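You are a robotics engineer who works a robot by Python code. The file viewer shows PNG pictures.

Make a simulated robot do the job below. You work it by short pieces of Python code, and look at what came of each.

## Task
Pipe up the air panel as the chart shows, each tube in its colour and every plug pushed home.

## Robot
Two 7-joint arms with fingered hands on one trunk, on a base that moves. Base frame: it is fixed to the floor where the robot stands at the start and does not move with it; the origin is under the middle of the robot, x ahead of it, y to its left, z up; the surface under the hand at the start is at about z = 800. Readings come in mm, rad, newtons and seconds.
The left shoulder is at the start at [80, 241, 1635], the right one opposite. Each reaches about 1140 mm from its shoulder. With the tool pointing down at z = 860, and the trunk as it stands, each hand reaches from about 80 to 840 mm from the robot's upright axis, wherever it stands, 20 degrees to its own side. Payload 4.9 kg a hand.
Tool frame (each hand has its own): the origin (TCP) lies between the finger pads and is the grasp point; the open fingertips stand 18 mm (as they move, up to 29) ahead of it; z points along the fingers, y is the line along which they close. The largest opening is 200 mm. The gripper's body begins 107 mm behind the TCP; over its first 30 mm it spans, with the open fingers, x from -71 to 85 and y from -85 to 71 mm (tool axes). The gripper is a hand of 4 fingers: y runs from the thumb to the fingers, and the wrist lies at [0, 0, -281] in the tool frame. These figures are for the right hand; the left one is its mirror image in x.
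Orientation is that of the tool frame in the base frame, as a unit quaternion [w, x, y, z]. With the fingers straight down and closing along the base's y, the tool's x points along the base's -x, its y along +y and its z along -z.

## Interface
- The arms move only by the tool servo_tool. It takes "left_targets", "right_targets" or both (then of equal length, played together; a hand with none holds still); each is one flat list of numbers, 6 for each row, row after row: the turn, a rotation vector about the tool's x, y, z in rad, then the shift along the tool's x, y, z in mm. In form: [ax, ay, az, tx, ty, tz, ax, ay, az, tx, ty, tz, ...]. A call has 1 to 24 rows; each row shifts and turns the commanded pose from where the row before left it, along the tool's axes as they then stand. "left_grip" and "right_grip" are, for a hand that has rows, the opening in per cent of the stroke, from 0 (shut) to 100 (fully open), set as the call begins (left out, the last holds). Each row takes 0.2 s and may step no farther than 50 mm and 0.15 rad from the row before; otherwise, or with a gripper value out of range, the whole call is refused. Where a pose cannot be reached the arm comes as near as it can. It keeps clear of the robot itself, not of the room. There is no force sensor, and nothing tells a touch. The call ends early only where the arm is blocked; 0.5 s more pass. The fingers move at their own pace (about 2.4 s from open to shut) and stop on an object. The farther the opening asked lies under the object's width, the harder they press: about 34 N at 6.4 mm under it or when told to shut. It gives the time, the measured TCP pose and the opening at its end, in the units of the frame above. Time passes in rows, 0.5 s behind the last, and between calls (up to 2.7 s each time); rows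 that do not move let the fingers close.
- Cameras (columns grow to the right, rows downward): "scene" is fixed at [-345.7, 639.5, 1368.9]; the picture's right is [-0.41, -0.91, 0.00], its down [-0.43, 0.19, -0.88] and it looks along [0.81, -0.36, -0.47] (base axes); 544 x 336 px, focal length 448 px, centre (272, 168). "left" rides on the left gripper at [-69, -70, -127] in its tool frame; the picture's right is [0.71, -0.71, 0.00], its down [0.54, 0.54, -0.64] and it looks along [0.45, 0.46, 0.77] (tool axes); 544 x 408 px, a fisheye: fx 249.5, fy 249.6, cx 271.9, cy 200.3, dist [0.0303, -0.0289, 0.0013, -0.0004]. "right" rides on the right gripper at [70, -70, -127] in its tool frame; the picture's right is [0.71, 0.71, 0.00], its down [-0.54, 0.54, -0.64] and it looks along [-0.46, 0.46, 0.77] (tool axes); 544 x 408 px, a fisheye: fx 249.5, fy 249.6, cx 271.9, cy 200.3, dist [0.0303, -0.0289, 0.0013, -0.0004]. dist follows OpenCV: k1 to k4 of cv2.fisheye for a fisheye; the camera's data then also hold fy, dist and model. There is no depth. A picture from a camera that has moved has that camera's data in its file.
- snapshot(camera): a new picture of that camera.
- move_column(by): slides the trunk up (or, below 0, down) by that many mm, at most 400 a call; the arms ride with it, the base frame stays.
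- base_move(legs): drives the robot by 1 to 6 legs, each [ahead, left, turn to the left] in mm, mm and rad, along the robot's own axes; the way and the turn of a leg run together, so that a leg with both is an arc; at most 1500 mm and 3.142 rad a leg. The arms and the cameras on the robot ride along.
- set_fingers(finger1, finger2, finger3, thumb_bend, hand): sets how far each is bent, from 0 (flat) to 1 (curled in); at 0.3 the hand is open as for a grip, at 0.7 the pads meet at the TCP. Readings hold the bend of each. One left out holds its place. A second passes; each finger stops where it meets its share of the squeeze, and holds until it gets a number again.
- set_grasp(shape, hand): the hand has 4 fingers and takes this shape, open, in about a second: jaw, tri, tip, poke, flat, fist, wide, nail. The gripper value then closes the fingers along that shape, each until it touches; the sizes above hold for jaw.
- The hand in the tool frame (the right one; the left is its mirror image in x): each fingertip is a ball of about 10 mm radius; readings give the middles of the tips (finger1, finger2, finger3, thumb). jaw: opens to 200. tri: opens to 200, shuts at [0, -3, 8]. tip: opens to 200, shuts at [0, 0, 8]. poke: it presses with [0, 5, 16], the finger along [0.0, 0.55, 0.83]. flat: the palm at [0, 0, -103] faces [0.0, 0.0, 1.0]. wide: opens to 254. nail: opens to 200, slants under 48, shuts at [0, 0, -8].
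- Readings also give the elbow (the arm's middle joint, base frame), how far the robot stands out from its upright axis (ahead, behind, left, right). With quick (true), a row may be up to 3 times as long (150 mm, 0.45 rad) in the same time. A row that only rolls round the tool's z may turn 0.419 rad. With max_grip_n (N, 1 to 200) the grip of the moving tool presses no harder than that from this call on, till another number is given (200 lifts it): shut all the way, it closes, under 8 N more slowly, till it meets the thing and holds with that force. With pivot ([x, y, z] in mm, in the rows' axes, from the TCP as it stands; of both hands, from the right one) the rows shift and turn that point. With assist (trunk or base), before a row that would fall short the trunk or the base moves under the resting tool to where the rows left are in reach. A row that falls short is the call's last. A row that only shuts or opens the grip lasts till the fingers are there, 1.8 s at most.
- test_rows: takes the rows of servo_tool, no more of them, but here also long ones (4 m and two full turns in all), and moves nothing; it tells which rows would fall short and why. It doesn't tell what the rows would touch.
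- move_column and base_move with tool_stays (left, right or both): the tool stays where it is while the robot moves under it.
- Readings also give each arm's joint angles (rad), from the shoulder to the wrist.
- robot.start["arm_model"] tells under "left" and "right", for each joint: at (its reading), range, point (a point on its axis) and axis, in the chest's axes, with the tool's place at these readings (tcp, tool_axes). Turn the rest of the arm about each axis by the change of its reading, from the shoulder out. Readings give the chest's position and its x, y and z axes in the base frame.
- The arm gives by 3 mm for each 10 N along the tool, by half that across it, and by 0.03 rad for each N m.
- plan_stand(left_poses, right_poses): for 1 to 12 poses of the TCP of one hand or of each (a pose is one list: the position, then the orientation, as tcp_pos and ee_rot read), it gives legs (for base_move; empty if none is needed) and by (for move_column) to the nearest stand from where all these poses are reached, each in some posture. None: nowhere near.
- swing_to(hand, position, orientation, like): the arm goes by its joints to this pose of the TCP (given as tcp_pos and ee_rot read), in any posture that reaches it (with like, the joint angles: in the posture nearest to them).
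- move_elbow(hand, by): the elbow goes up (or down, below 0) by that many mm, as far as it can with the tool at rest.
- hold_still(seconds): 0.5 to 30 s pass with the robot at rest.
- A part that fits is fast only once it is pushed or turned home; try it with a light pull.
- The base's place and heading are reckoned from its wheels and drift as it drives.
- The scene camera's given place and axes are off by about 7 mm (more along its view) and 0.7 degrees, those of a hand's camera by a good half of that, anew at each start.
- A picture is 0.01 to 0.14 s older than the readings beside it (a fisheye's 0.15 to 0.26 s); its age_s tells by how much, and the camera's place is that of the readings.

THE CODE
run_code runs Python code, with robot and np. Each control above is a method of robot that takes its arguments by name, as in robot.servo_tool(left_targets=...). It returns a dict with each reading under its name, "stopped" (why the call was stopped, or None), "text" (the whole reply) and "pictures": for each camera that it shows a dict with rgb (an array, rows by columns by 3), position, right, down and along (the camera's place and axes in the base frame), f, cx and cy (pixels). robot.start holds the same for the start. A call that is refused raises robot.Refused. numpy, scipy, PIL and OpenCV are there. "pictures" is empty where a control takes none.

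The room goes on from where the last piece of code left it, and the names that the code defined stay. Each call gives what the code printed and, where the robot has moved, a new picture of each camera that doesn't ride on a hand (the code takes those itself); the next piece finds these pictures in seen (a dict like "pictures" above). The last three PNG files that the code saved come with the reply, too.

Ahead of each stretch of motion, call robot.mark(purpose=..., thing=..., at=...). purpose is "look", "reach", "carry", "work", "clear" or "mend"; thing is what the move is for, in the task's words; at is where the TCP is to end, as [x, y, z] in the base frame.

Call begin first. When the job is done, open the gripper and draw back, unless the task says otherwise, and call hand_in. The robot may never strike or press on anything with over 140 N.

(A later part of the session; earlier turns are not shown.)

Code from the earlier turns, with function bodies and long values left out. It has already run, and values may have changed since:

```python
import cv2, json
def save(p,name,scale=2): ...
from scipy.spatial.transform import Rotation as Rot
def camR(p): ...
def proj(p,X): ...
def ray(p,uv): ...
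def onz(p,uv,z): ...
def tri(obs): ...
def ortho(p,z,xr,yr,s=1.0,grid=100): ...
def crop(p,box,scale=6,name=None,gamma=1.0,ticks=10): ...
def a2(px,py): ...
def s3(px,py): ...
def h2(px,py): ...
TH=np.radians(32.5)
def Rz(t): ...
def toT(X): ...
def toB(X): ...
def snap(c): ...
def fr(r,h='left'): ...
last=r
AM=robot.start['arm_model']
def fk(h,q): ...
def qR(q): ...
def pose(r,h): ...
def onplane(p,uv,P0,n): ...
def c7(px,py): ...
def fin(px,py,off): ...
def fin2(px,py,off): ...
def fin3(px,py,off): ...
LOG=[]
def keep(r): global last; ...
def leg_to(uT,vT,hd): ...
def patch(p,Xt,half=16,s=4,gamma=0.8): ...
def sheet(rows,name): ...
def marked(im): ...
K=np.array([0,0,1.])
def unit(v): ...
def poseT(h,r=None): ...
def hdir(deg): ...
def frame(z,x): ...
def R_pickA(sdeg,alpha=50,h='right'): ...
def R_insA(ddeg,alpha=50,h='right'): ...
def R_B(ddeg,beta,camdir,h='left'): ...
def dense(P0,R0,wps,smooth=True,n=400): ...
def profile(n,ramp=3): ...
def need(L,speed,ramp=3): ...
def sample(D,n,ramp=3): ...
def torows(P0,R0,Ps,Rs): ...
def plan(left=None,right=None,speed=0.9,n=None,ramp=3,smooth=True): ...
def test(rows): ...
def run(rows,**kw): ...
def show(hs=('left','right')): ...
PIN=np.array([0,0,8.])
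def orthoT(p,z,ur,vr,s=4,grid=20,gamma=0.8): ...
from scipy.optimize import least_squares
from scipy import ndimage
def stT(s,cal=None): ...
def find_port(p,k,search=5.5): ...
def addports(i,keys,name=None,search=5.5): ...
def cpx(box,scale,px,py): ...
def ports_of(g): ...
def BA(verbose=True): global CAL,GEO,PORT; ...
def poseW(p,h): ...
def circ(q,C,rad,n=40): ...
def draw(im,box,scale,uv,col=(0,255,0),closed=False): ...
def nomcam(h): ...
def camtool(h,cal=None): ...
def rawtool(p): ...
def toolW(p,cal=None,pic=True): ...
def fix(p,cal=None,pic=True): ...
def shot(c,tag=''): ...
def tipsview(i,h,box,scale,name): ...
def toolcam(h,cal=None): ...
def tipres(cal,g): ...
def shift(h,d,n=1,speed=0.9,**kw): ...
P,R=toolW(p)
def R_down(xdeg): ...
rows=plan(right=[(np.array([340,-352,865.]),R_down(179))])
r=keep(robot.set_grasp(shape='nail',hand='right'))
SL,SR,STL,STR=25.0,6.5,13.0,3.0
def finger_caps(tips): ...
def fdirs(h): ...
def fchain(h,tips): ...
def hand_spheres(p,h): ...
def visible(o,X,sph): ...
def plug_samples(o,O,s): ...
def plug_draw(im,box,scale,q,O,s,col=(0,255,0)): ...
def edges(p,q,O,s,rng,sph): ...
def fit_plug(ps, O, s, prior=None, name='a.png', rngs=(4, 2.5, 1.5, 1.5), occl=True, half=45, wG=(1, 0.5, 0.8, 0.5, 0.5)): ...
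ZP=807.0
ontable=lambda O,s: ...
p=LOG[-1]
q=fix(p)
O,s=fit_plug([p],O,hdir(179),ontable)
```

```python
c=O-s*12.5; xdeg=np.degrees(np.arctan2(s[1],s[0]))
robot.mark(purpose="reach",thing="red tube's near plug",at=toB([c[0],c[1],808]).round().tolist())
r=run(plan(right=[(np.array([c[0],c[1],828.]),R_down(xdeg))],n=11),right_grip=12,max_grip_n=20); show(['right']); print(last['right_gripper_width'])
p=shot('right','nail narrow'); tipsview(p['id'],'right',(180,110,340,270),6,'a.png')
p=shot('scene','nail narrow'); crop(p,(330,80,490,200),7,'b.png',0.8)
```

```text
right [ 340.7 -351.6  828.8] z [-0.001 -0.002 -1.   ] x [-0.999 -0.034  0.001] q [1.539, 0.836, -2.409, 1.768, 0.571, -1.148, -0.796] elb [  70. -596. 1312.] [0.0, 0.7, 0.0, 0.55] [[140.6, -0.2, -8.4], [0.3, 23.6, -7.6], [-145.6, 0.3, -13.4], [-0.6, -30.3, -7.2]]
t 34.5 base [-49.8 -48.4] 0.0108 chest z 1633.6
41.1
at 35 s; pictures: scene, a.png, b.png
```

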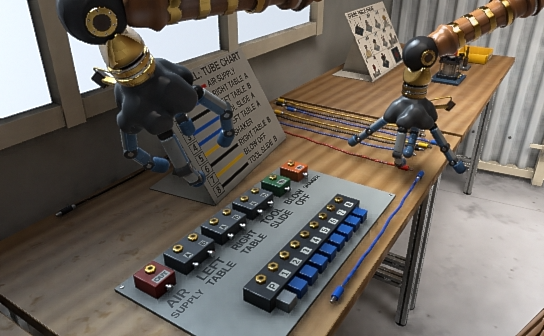

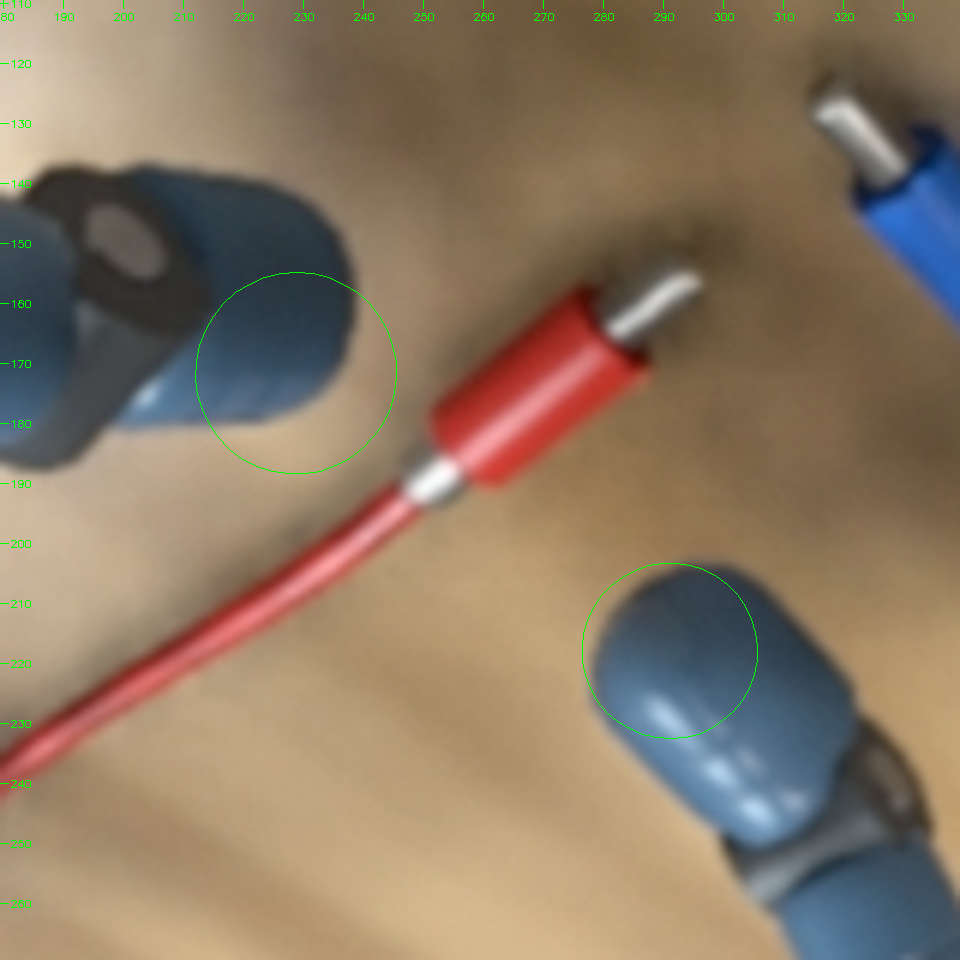

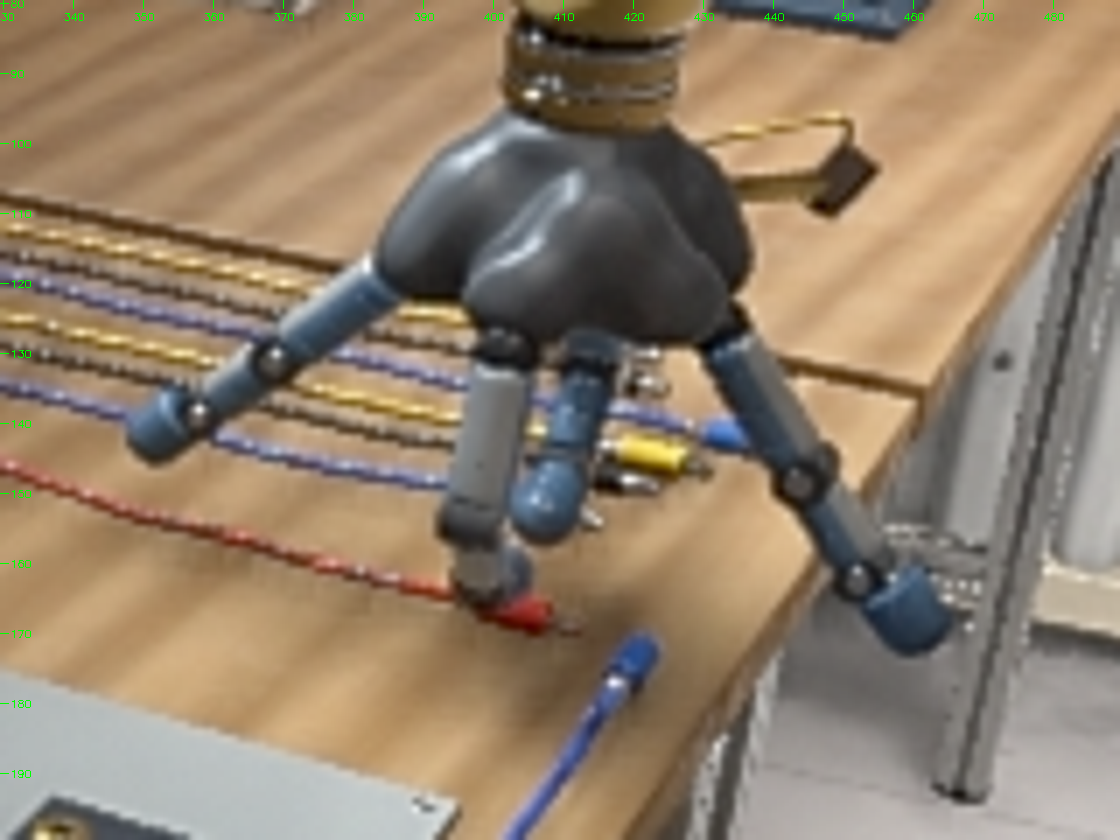

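```python
r=run(plan(right=[(np.array([c[0],c[1],805.]),R_down(xdeg))],n=4)); show(['right']); print(last['right_gripper_width'])
p=shot('right','nail down'); tipsview(p['id'],'right',(180,110,340,270),6,'a.png')
P,R=toolW(p); print('tcp',toT(P).round(1),[toT(P+R@np.array(t)).round(1) for t in last['right_fingertips']])
p=shot('scene','nail down'); crop(p,(330,80,490,200),7,'b.png',0.8)
```

```text
right [ 338.2 -354.2  804.1] z [-0.001 -0.004 -1.   ] x [-0.999 -0.034  0.001] q [1.525, 0.813, -2.419, 1.7, 0.564, -1.103, -0.806] elb [  71. -587. 1304.] [0.0, 0.71, 0.0, 0.6] [[143.5, -0.2, -9.2], [0.6, 21.9, -7.5], [-145.6, 0.3, -13.4], [-0.3, -22.3, -7.5]]
t 36.0 base [-49.8 -48.4] 0.0108 chest z 1633.6
24.4
tcp [ 338.9 -353.5  804.5] [array([ 195.5, -358.4,  814. ]), array([ 337.5, -331.6,  811.9]), array([ 484.4, -348.3,  817.6]), array([ 339.9, -375.7,  812.1])]
at 36 s; pictures: scene, a.png, b.png
```

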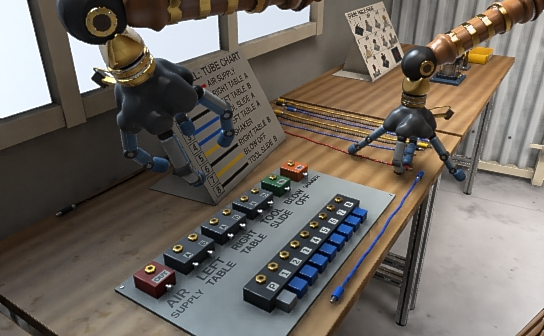

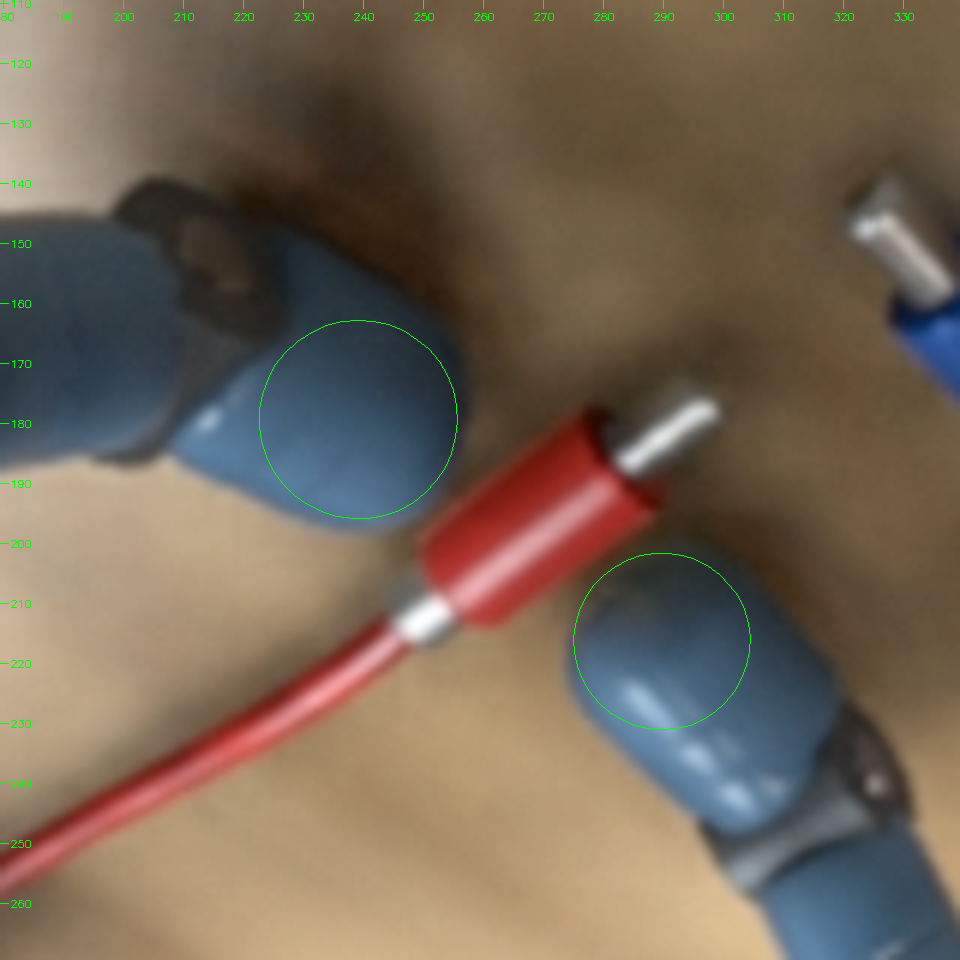

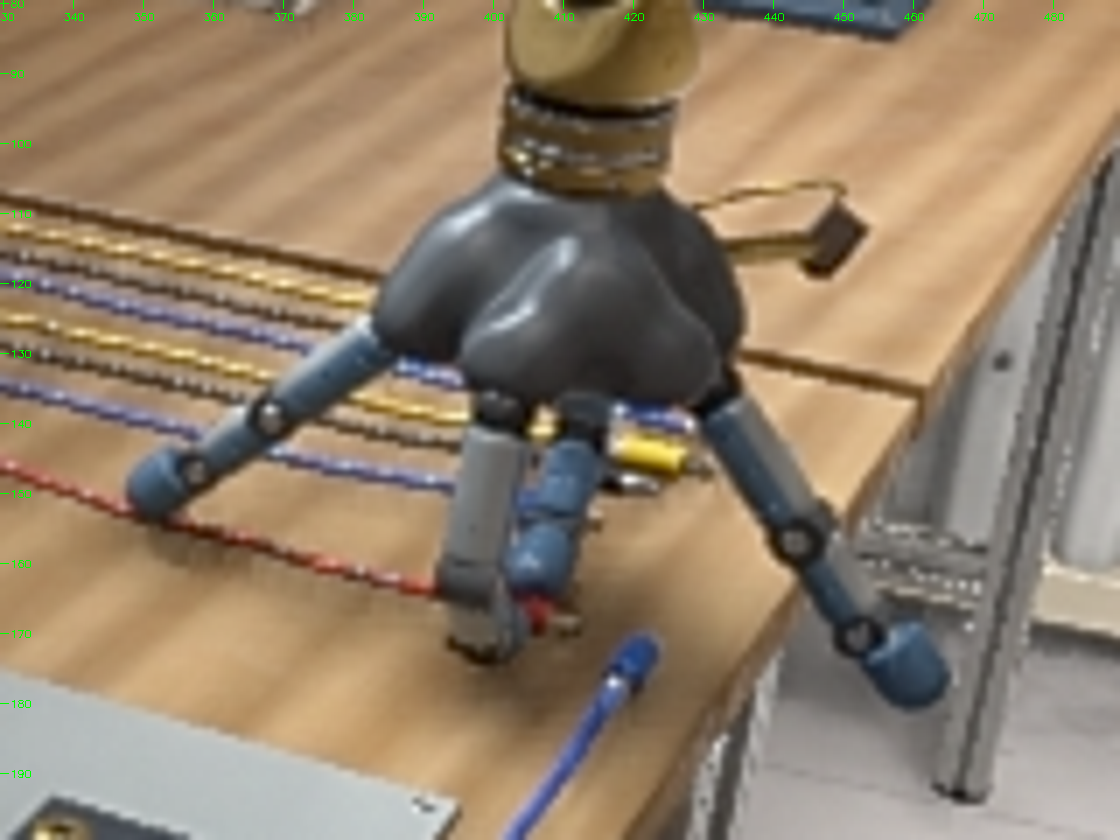

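```python
def grip(h,val,n=1,**kw):
    return run({h:np.zeros((n,6))},**{h+'_grip':val},**kw)
r=shift('right',[0,0.7,-1.0]); show(['right'])
r=grip('right',0,max_grip_n=5); show(['right']); print(last['right_gripper_width'])
p=shot('right','nail shut'); tipsview(p['id'],'right',(180,110,340,270),6,'a.png')
robot.mark(purpose="carry",thing="red tube",at=toB([346,-355,850]).round().tolist())
r=shift('right',[0,0,32],n=4); show(['right']); print(last['right_gripper_width'])
p=shot('right','nail lift'); tipsview(p['id'],'right',(180,110,340,270),6,'b.png')
p=shot('scene','nail lift'); crop(p,(330,80,490,200),7,'c.png',0.8)
```

```text
right [ 339.4 -352.6  802.9] z [-0.001 -0.002 -1.   ] x [-0.999 -0.034  0.001] q [1.524, 0.81, -2.417, 1.696, 0.562, -1.103, -0.805] elb [  73. -585. 1299.] [0.0, 0.71, 0.0, 0.6] [[142.7, -0.6, -11.1], [0.6, 21.9, -7.5], [-145.6, 0.3, -13.4], [-0.3, -22.3, -7.5]]
t 36.4 base [-49.8 -48.4] 0.0108 chest z 1633.6
right [ 339.2 -352.9  803. ] z [-0.001 -0.002 -1.   ] x [-0.999 -0.034  0.001] q [1.524, 0.81, -2.419, 1.698, 0.562, -1.103, -0.805] elb [  72. -586. 1307.] [0.13, 0.73, 0.1, 0.63] [[132.1, -0.1, -1.8], [-0.5, 14.2, -7.7], [-138.1, 0.2, -5.4], [0.3, -14.5, -6.9]]
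t 37.7 base [-49.8 -48.4] 0.0108 chest z 1633.6
9.0
right [ 338.  -350.6  836.3] z [ 0.002 -0.001 -1.   ] x [-0.999 -0.034 -0.002] q [1.538, 0.853, -2.416, 1.794, 0.572, -1.154, -0.777] elb [  69. -600. 1319.] [0.17, 0.74, 0.22, 0.63] [[124.7, -0.4, 2.4], [0.1, 13.5, -7.7], [-121.2, 0.6, 4.2], [0.1, -13.6, -8.2]]
t 39.0 base [-49.8 -48.4] 0.0108 chest z 1633.6
7.8
at 39 s; pictures: scene, a.png, b.png, c.png
```

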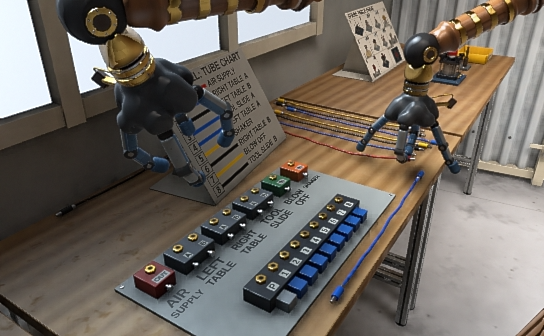

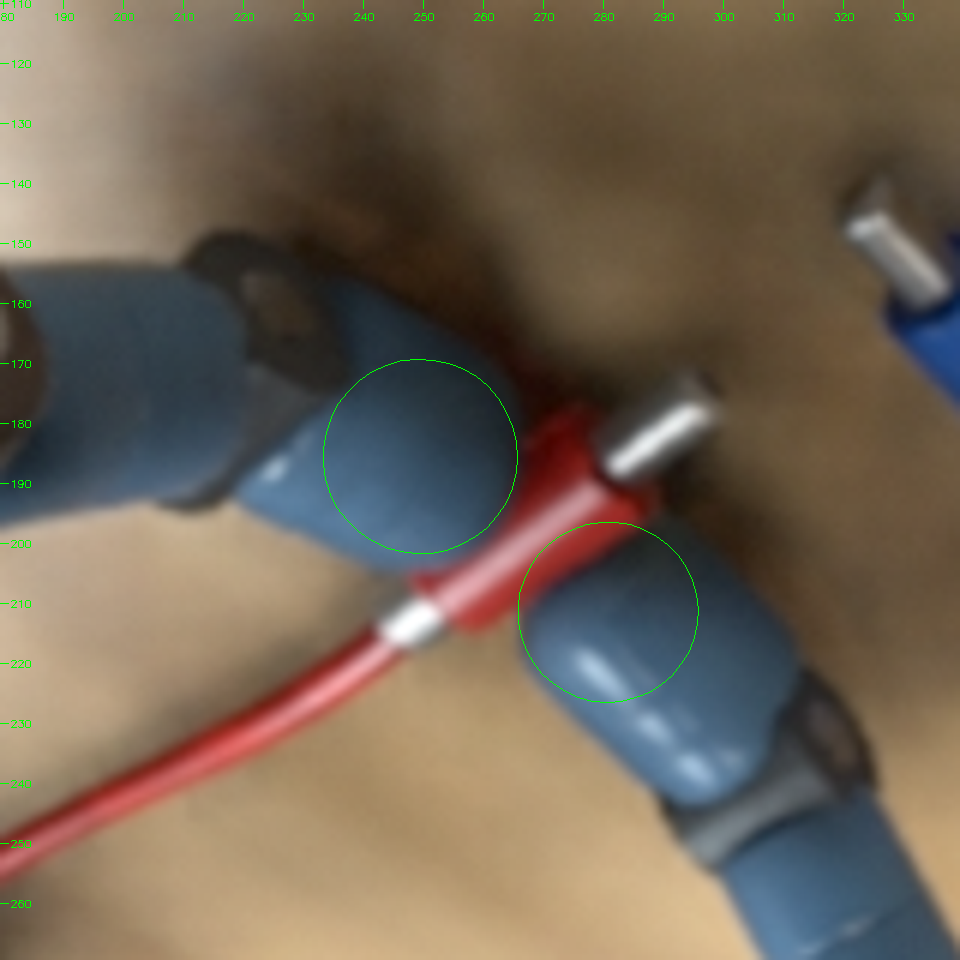

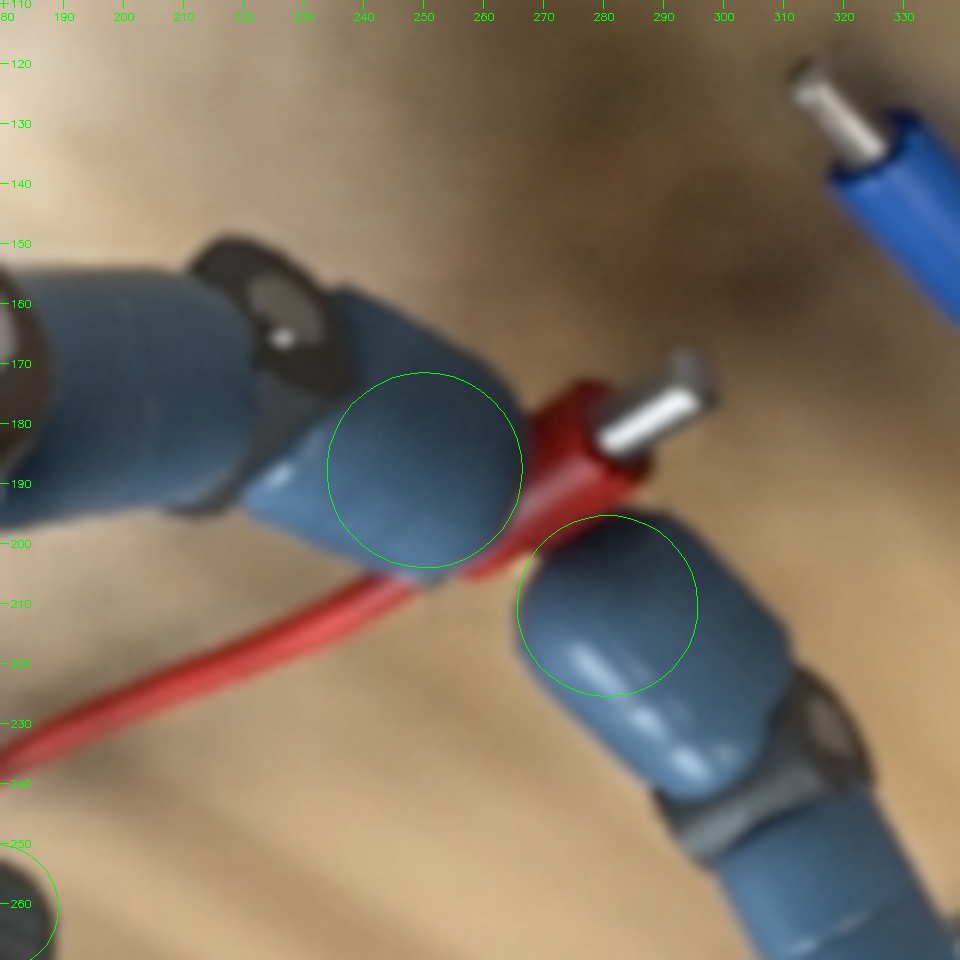

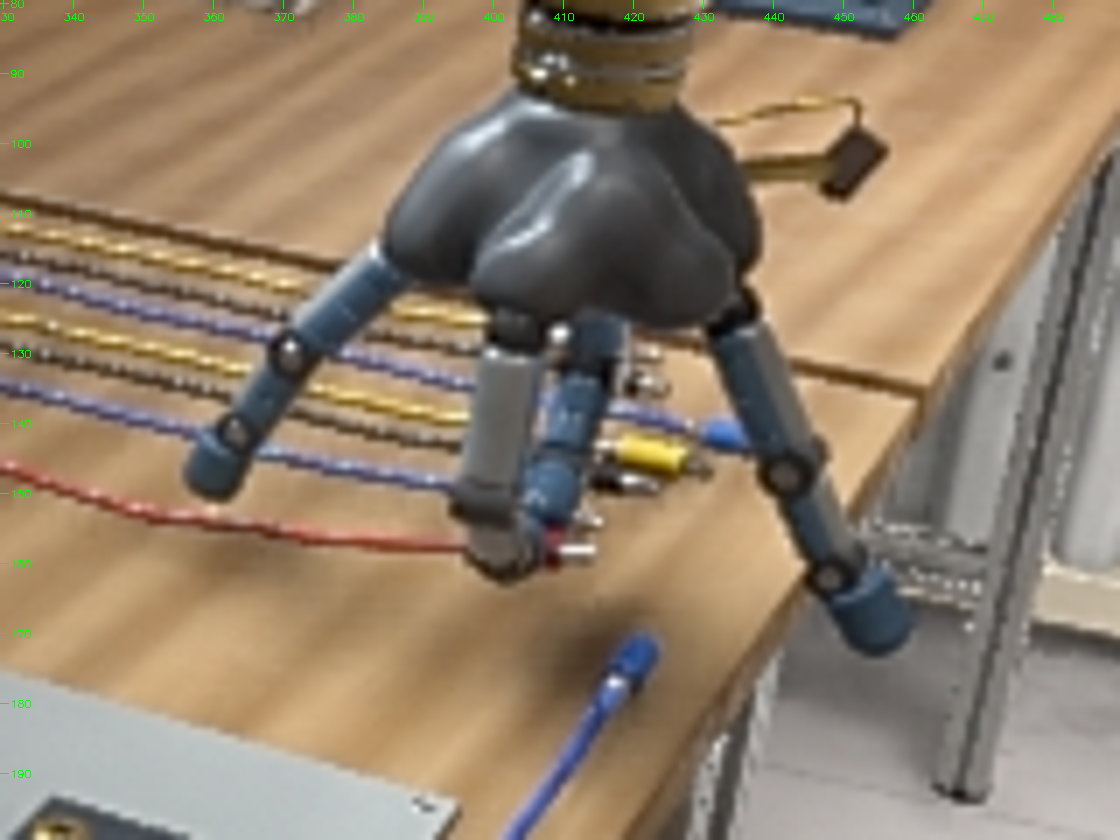

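```python
def R_up(sdeg,pitch):   # nail hand, stem side (x) raised by pitch
    b=np.radians(pitch); s=hdir(sdeg); return frame(np.sin(b)*s-np.cos(b)*K,np.cos(b)*s+np.sin(b)*K)
wps=[(np.array([365,-348,950.]),R_up(165,8)),(np.array([440,-335,1150.]),R_up(125,40)),(np.array([480,-300,1330.]),R_up(100,75))]
rows=plan(right=wps,speed=0.8); test(rows)
rows2=plan(right=wps+[(np.array([470,-60,1490.]),R_up(90,85))],speed=1.0); test(rows2)
```

```text
20 rows; every row is in reach
right fingertips at the last pose, as now bent (base frame): [[541.0, 30.0, 1451.0], [579.0, 8.0, 1332.0], [583.0, -16.0, 1212.0], [560.0, -10.0, 1331.0]]
23 rows; every row is in reach
right fingertips at the last pose, as now bent (base frame): [[418.0, 212.0, 1614.0], [441.0, 201.0, 1490.0], [430.0, 195.0, 1368.0], [419.0, 187.0, 1490.0]]
at 39 s; pictures: scene
```

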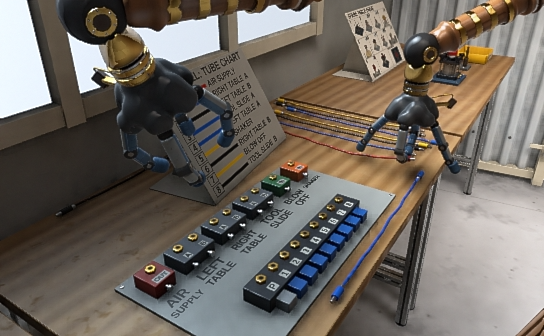

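```python
robot.mark(purpose="carry",thing="red tube",at=toB([480,-300,1330]).round().tolist())
r=run(rows,max_grip_n=8); show(); print(last['right_gripper_width'])
for c in ['left','right','scene']: p=shot(c,'lifted'); save(p,c+'.png')
```

```text
left [ 539.3  230.1 1039.4] z [-0.003 -0.5   -0.866] x [-0.71  -0.609  0.354] q [-0.663, 0.876, 1.745, 1.662, -0.613, -1.96, 1.292] elb [ 316.   21. 1346.] [0.52, 0.52, 0.52, 0.52] [[-54.2, -0.3, 7.7], [0.0, 53.9, 9.0], [54.4, 0.2, 8.4], [0.7, -54.3, 7.9]]
right [ 479.2 -300.5 1327.9] z [-0.169  0.951 -0.26 ] x [-0.043  0.256  0.966] q [1.445, 0.813, -1.422, 1.772, 2.147, -1.628, 0.236] elb [ 114. -609. 1331.] [0.26, 0.74, 0.26, 0.64] [[116.5, -0.5, 6.0], [0.1, 13.5, -7.7], [-114.5, 1.1, 6.8], [-0.1, -13.1, -6.8]]
t 44.1 base [-49.8 -48.4] 0.0108 chest z 1634.6
5.6
at 44 s; pictures: scene, left.png, right.png, scene.png
```

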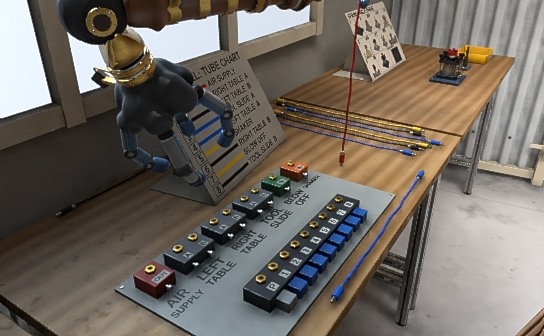

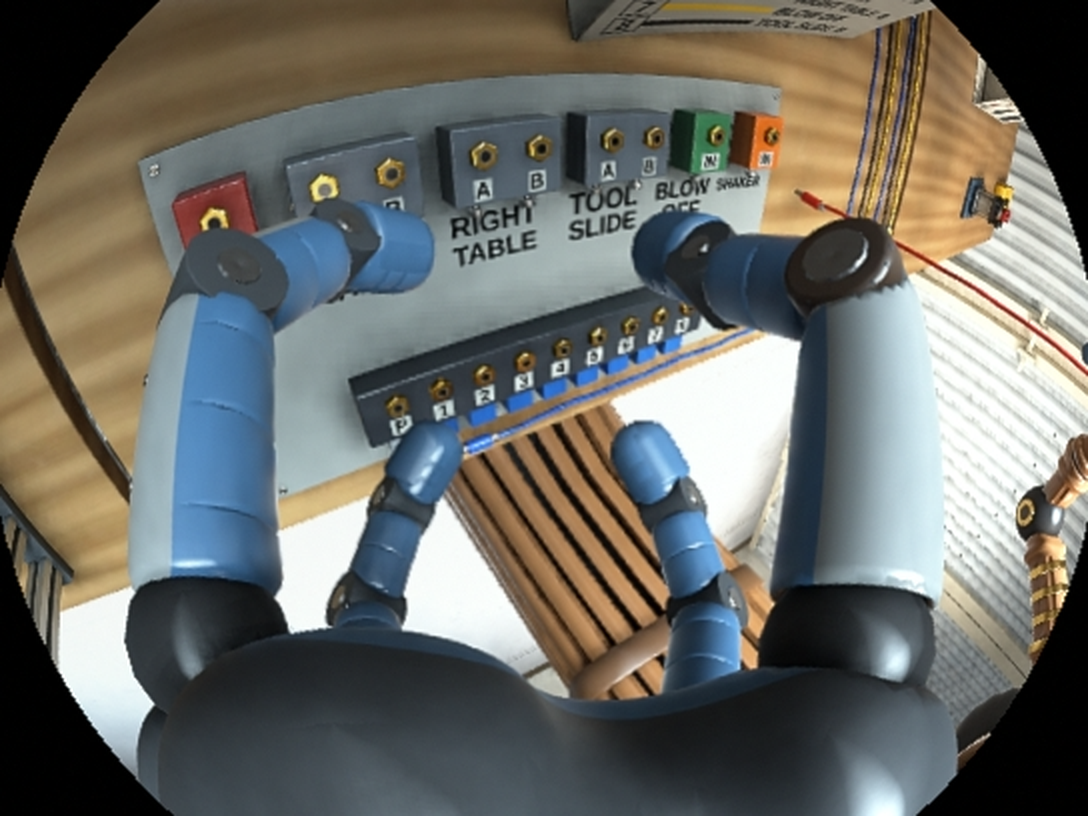

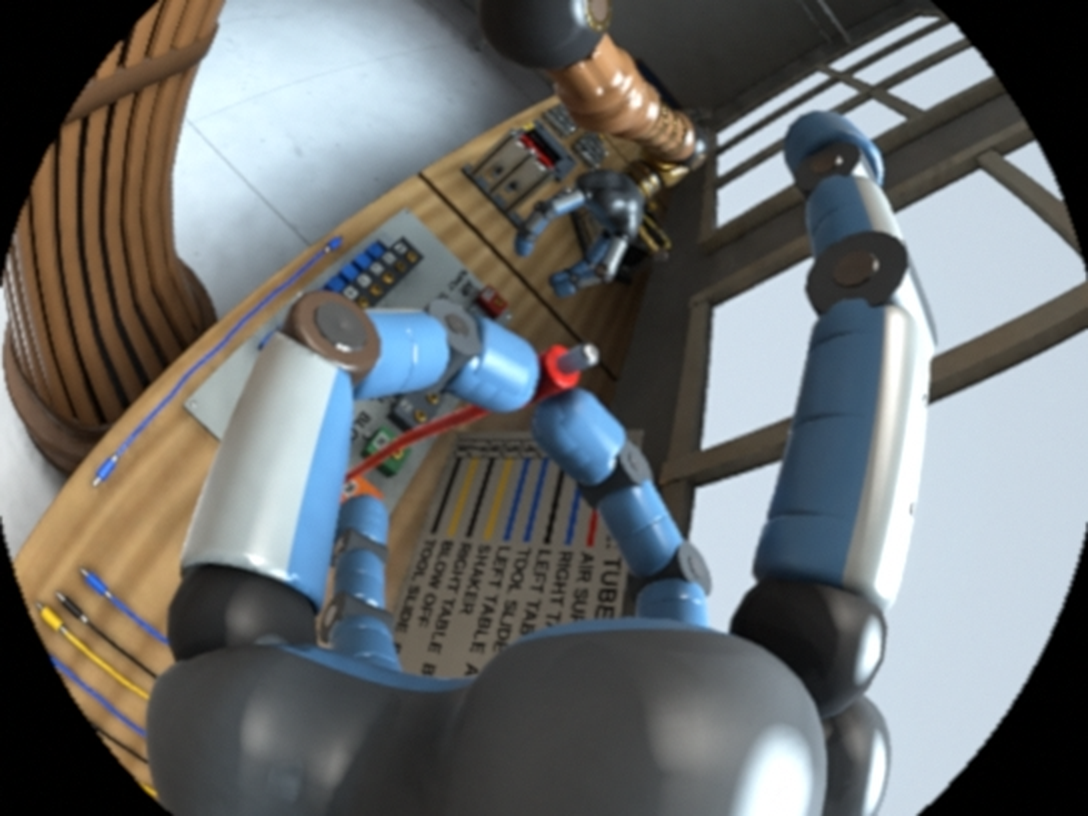

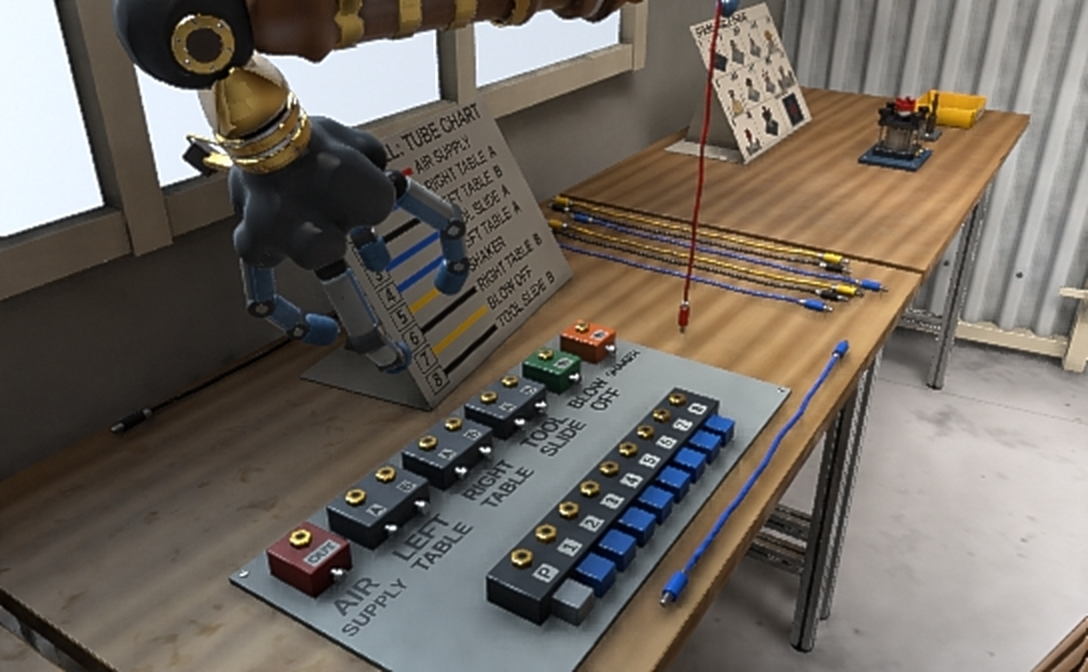

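```python
pL,pR,pS=LOG[-3:]
X,e=tri([(fix(pL),h2(811,201)),(fix(pS),h2(684,316))]); print(toT(X),e)
O,s=fit_plug([pL,pS],toT(X)-12.5*K,-K,name='a.png',half=20)
crop(pR,(220,140,340,240),8,'b.png',0.8)
p2=snap('scene'); crop(p2,(320,130,370,180),10,'c.png')
```

```text
[ 482.99548297 -274.60615247  827.4257004 ] [array([-0.1, -0. ]), array([ 0. , -0.1])]
plug O [ 484.67 -276.62  814.92] s [ 0.094 -0.089 -0.992] sd [0.29 0.76 0.48] [2.6 1.4] n [37, 37] cost 4.7
at 44 s; pictures: a.png, b.png, c.png
```

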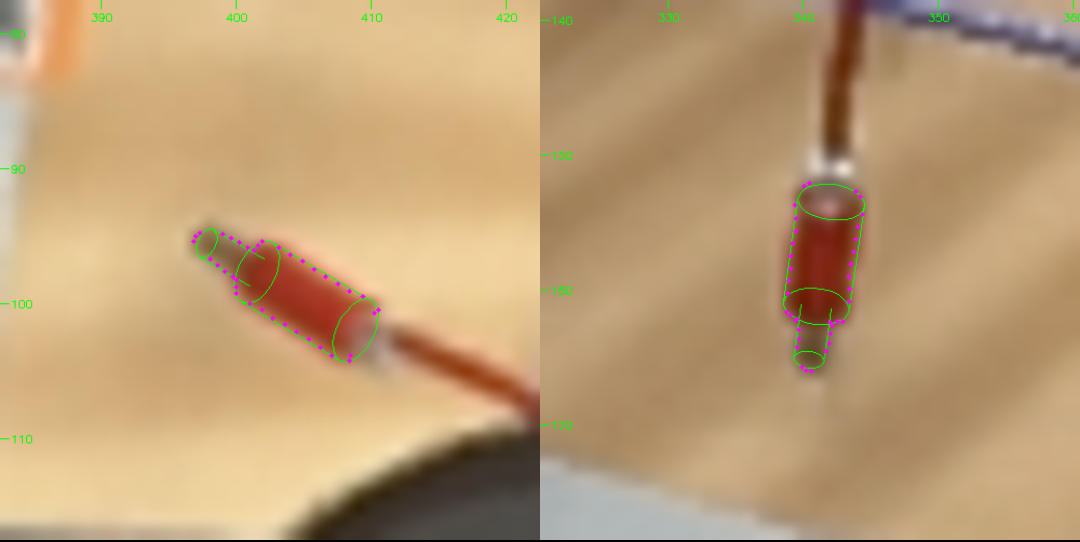

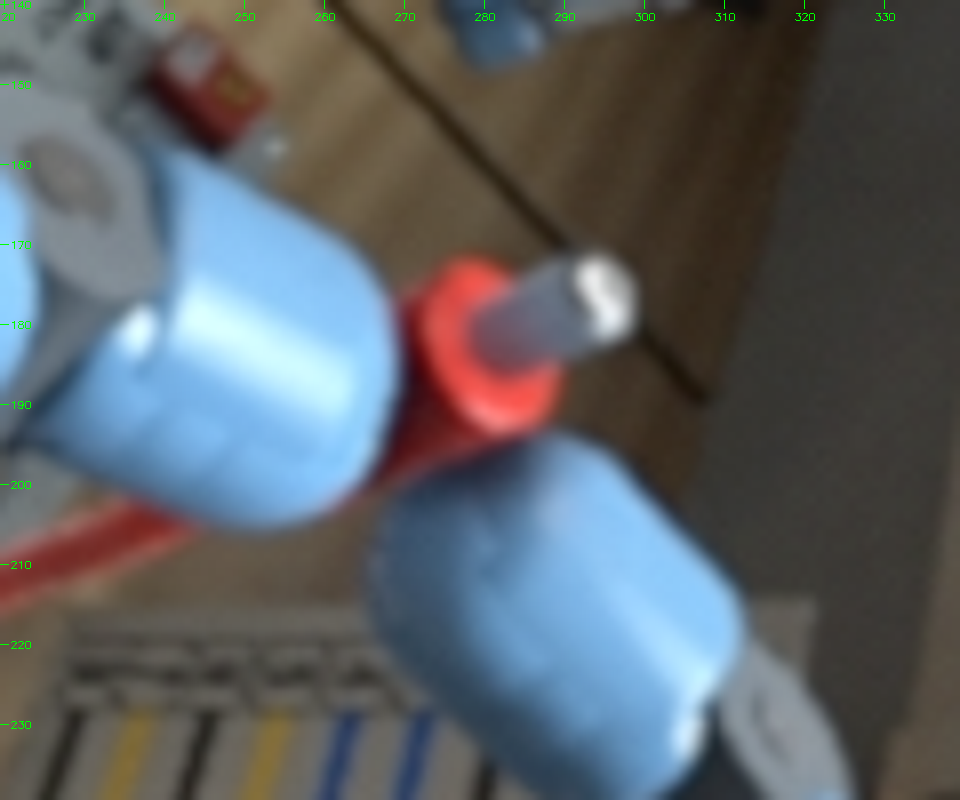

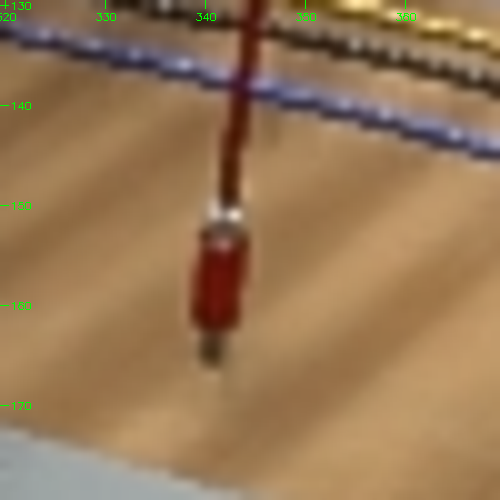

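```python
def chestT(base=None,dz=0):
    if base is None:
        return toT(last['chest position'])+[0,0,dz],Rz(-TH)@np.array(last['chest axes']).T
    return np.array([base[0]+4,base[1]+3,1635+dz]),np.eye(3)
def ik(h,P,R,q0,ch=None,w0=0.02,pref=None):
    c,C=ch or chestT(); Pc=C.T@(np.asarray(P)-c); Rc=C.T@R; rg=np.array(AM[h]['range']); q0=np.clip(q0,rg[:,0]+0.02,rg[:,1]-0.02); pref=q0 if pref is None else np.array(pref)
    def res(q):
        p,r_,_,_=fk(h,q); return np.r_[(p-Pc)/100,Rot.from_matrix(r_.T@Rc).as_rotvec()*3,(q-pref)*w0]
    s=least_squares(res,q0,bounds=(rg[:,0]+0.01,rg[:,1]-0.01)); q=s.x; pts=fk(h,q)[2]
    return q,np.linalg.norm(s.fun[:6])*100,C@pts[3]+c
def ikshow(nm,h,P,R,q0,ch=None):
    q,e,el=ik(h,P,R,np.array(q0),ch); print(nm,q.round(2),'err %.1f'%e,'elb',el.round()); return q
U=np.array([1.,0,0]); V=np.array([0,1.,0])
qo=[0.9,0.8,-1.3,1.5,0.8,-1.3,1.5]
RB=R_B(-90,28,U)
for nm,P in [('hang',[480,-40,965]),('high',[520,100,1250]),('AS',[564,330,868]),('RB',[565,114,868]),('SH',[566,-149,868])]:
    for sg in(1,-1):
        ikshow(nm,'left',P,RB,[0.9,0.8,1.5*sg,1.5,-0.8*sg,-1.3,1.5])
print(last['left_joint angles'],last['right_joint angles'])
```

```text
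hang [-0.94  1.35  2.4   1.71 -0.88 -1.26  1.18] err 0.0 elb [ 302. -139. 1508.]
hang [ 1.06  0.09 -1.37  1.71  0.56 -1.56  2.7 ] err 0.0 elb [  85.  216. 1191.]
high [-0.93  1.32  1.73  2.06 -1.06 -2.    1.25] err 0.0 elb [ 317. -129. 1517.]
high [ 0.87  0.48 -0.96  2.05  1.04 -2.    2.99] err 13.8 elb [ 197.  346. 1250.]
AS [-0.19  0.81  1.69  0.99 -0.69 -1.53  1.27] err 0.0 elb [ 348.  175. 1323.]
AS [ 1.06  0.59 -1.22  0.99  1.08 -1.35  2.12] err 0.0 elb [ 184.  401. 1272.]
RB [-0.64  0.98  2.09  1.23 -0.78 -1.37  1.32] err 0.0 elb [ 337.    9. 1369.]
RB [ 0.92  0.43 -1.28  1.23  0.91 -1.29  2.48] err 0.0 elb [ 175.  324. 1233.]
SH [-0.96  1.07  2.18  1.09 -0.8  -1.1   1.66] err 0.0 elb [ 275.  -99. 1400.]
SH [ 0.3   0.51 -1.19  1.09  0.92 -1.03  2.9 ] err 0.0 elb [ 258.  224. 1253.]
[-0.663, 0.876, 1.745, 1.662, -0.613, -1.96, 1.292] [1.445, 0.813, -1.422, 1.772, 2.147, -1.628, 0.236]
at 44 s; pictures: none, as the robot has not moved
```

```python
RB=R_B(-90,28,-U); qo=[1.2,0.9,-1.8,1.5,1.2,-1.3,-0.6]
for nm,P in [('hang',[480,-40,965]),('hang2',[480,-260,880]),('high',[520,60,1230]),('high2',[480,-130,1230]),('high3',[480,60,1330]),('high4',[480,-100,1330]),('AS',[564,330,868]),('RB',[565,114,868]),('SH',[566,-149,868])]:
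    ikshow(nm,'left',P,RB,qo)
RA=R_B(90,28,-V,'right'); print(RA.round(2),RA@np.array([70,-70,-127]))
for nm,P in [('g1',[480,-70,900]),('g1b',[480,-260,880]),('P',[388,245,868]),('4',[388,92,868]),('8',[388,-59,868])]:
    ikshow(nm,'right',P,RA,[1.2,0.9,-1.8,1.5,1.2,-1.3,-2.0])
def elastica(L=487,ell=118,mp=60,th0=0.0,n=60):
    ds=L/n
    def en(th):
        t=np.r_[th0,th]; z=np.cumsum(np.cos(th))*ds
        return 0.5*ell**3*np.sum(np.diff(t)**2)/ds+np.sum(z-np.cos(th)*ds/2)*ds+mp*(z[-1]+20*np.cos(th[-1]))
    from scipy.optimize import minimize
    th=minimize(lambda t:en(t)/1e4,np.minimum(np.linspace(0.2,8,n),3)).x
    return (np.sum(np.sin(th))*ds).round(),(np.sum(np.cos(th))*ds).round(),np.degrees(th[-1]).round(),(np.cumsum(np.cos(th))*ds).max().round()
for ell in(90,118,150): print(ell,elastica(ell=ell))
```

```text
hang [ 1.04  0.56 -1.8   1.71  0.9  -1.22 -0.06] err 0.0 elb [ 175.  370. 1251.]
hang2 [ 0.22  0.61 -1.53  1.22  0.91 -0.88  0.19] err 0.0 elb [ 284.  209. 1269.]
high [ 1.04  0.97 -1.55  2.05  1.33 -1.45  0.16] err 0.0 elb [ 248.  491. 1386.]
high2 [ 0.64  0.88 -1.48  2.05  1.11 -1.46  0.5 ] err 0.0 elb [ 328.  368. 1354.]
high3 [ 1.04  1.13 -1.45  2.22  1.49 -1.48  0.34] err 0.0 elb [ 265.  522. 1449.]
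high4 [ 0.65  1.09 -1.4   2.14  1.33 -1.47  0.6 ] err 0.0 elb [ 367.  405. 1437.]
AS [ 1.11  0.77 -1.62  0.99  1.41 -1.16 -0.95] err 0.0 elb [ 199.  451. 1314.]
RB [ 0.96  0.68 -1.69  1.23  1.22 -1.05 -0.52] err 0.0 elb [ 216.  395. 1284.]
SH [ 0.36  0.69 -1.56  1.09  1.15 -0.86 -0.12] err 0.0 elb [ 305.  254. 1290.]
[[-0.71 -0.71  0.  ]
 [-0.62  0.62  0.47]
 [-0.33  0.33 -0.88]] [-5.20516121e-15 -1.47030241e+02  6.56590307e+01]
g1 [ 1.05  0.56 -1.86  1.56  0.93 -1.09 -1.71] err 0.0 elb [ 177. -466. 1248.]
g1b [ 1.35  0.7  -1.96  1.5   1.16 -1.08 -2.06] err 0.0 elb [ 129. -550. 1281.]
P [ 0.05  0.55 -1.52  1.24  0.73 -0.85 -1.13] err 0.0 elb [ 265. -258. 1254.]
4 [ 0.88  0.3  -1.84  1.53  0.62 -1.07 -1.52] err 0.0 elb [ 138. -359. 1204.]
8 [ 1.3   0.54 -2.19  1.67  0.81 -1.01 -1.63] err 0.0 elb [ 120. -482. 1238.]
90 (np.float64(79.0), np.float64(-419.0), np.float64(180.0), np.float64(16.0))
118 (np.float64(127.0), np.float64(-376.0), np.float64(179.0), np.float64(27.0))
150 (np.float64(202.0), np.float64(-314.0), np.float64(173.0), np.float64(42.0))
at 44 s; pictures: none, as the robot has not moved
```

```python
def Rq(R):
    q=Rot.from_matrix(Rz(TH)@R).as_quat(); return [float(q[3]),float(q[0]),float(q[1]),float(q[2])]
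def jpath(h,q1,n=11):
    c,C=chestT(); q0=np.array(last[h+'_joint angles'])
    for t in np.linspace(0,1,n):
        P,R,pts,_=fk(h,q0+(q1-q0)*t); print((C@P+c).round(),(C@R)[:,2].round(2),'wrist',(C@pts[5]+c).round(),'elb',(C@pts[3]+c).round())
Pw=np.array([480,70,1000.])
q1=ikshow('pre','left',Pw,RB,[1.2,0.8,-1.8,1.6,1.1,-1.2,-0.2]); jpath('left',q1)
```

```text
pre [ 1.24  0.74 -1.91  1.81  1.08 -1.21 -0.13] err 0.0 elb [ 157.  457. 1298.]
[ 533.  228. 1043.] [-0.   -0.5  -0.87] wrist [ 534.  368. 1287.] elb [ 319.   17. 1343.]
[ 659.  332. 1156.] [ 0.28 -0.29 -0.91] wrist [ 579.  415. 1413.] elb [ 352.   73. 1350.]
[ 746.  400. 1289.] [ 0.52 -0.11 -0.85] wrist [ 601.  431. 1527.] elb [ 372.  130. 1356.]
[ 803.  419. 1411.] [ 0.68  0.01 -0.73] wrist [ 611.  417. 1616.] elb [ 380.  186. 1360.]
[ 839.  392. 1493.] [ 0.78  0.04 -0.62] wrist [ 619.  381. 1667.] elb [ 377.  240. 1361.]
[ 857.  334. 1515.] [ 0.82 -0.   -0.57] wrist [ 627.  335. 1675.] elb [ 364.  291. 1357.]
[ 856.  264. 1472.] [ 0.8  -0.09 -0.6 ] wrist [ 633.  289. 1640.] elb [ 340.  337. 1350.]
[ 825.  200. 1374.] [ 0.7  -0.19 -0.69] wrist [ 629.  252. 1568.] elb [ 307.  378. 1339.]
[ 754.  148. 1243.] [ 0.52 -0.28 -0.81] wrist [ 607.  228. 1469.] elb [ 264.  413. 1326.]
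[ 637.  108. 1109.] [ 0.28 -0.37 -0.88] wrist [ 559.  213. 1357.] elb [ 214.  439. 1312.]
[ 480.   70. 1000.] [-0.   -0.47 -0.88] wrist [ 480.  202. 1248.] elb [ 157.  457. 1298.]
at 44 s; pictures: none, as the robot has not moved
```

```python
Pw=np.array([480,60,975.])
RBm=R_B(-40,42,hdir(-100))
wl=[(np.array([520,190,1030.]),RBm),(Pw,RB)]
wr=[(np.array([478,-285,1410.]),R_up(97,78)),(np.array([475,-64,1462.]),R_up(90,80))]
rows=plan(left=wl,right=wr,speed=1.0,ramp=4); test(rows)
```

```text
27 rows; every row is in reach
left fingertips at the last pose, as now bent (base frame): [[362.0, 278.0, 1000.0], [419.0, 330.0, 998.0], [374.0, 379.0, 958.0], [317.0, 327.0, 961.0]]
right fingertips at the last pose, as now bent (base frame): [[427.0, 208.0, 1576.0], [457.0, 187.0, 1465.0], [450.0, 175.0, 1349.0], [435.0, 174.0, 1464.0]]
at 44 s; pictures: scene
```

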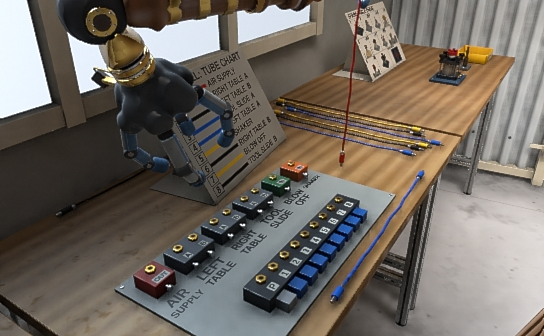

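```python
def plan(left=None,right=None,speed=0.9,n=None,ramp=3,smooth=True,ramps={}):
    D={h:dense(*poseT(h),w,smooth) for h,w in (('left',left),('right',right)) if w}
    n=max([n or 1]+[need(d[2][-1],speed,ramps.get(h,ramp)) for h,d in D.items()])
    return {h:torows(*poseT(h),*sample(d,n,ramps.get(h,ramp))) for h,d in D.items()}
rows=plan(left=wl,right=wr,speed=1.02,ramps={'left':1.3,'right':6.5}); print(len(rows['left']))
robot.mark(purpose="carry",thing="red tube, its hanging plug to the left hand",at=toB([475,-64,1462]).round().tolist())
r=run(rows); show(); print(last['right_gripper_width'])
for c in ['left','right','scene']: p=shot(c,'hang'); save(p,c+'.png')
```

```text
24
left [477.3  61.5 974.9] z [ 0.004 -0.47  -0.883] x [ 0.704  0.628 -0.331] q [-1.564, 0.211, 1.742, 1.775, 0.283, -1.817, -0.906] elb [  69.  110. 1196.] [0.52, 0.52, 0.52, 0.52] [[-54.2, -0.3, 7.7], [0.0, 53.9, 9.0], [54.4, 0.2, 8.4], [0.7, -54.3, 7.9]]
right [ 473.3  -62.7 1463.3] z [-0.003  0.986 -0.168] x [-0.004  0.168  0.986] q [1.215, 0.813, -1.44, 2.213, 1.925, -1.016, 0.756] elb [ 185. -578. 1333.] [0.26, 0.73, 0.26, 0.64] [[116.5, -0.5, 6.0], [0.6, 14.0, -8.2], [-114.5, 1.1, 6.8], [0.0, -12.2, -8.6]]
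t 49.8 base [-49.8 -48.4] 0.0108 chest z 1634.7
6.3
at 50 s; pictures: scene, left.png, right.png, scene.png
```

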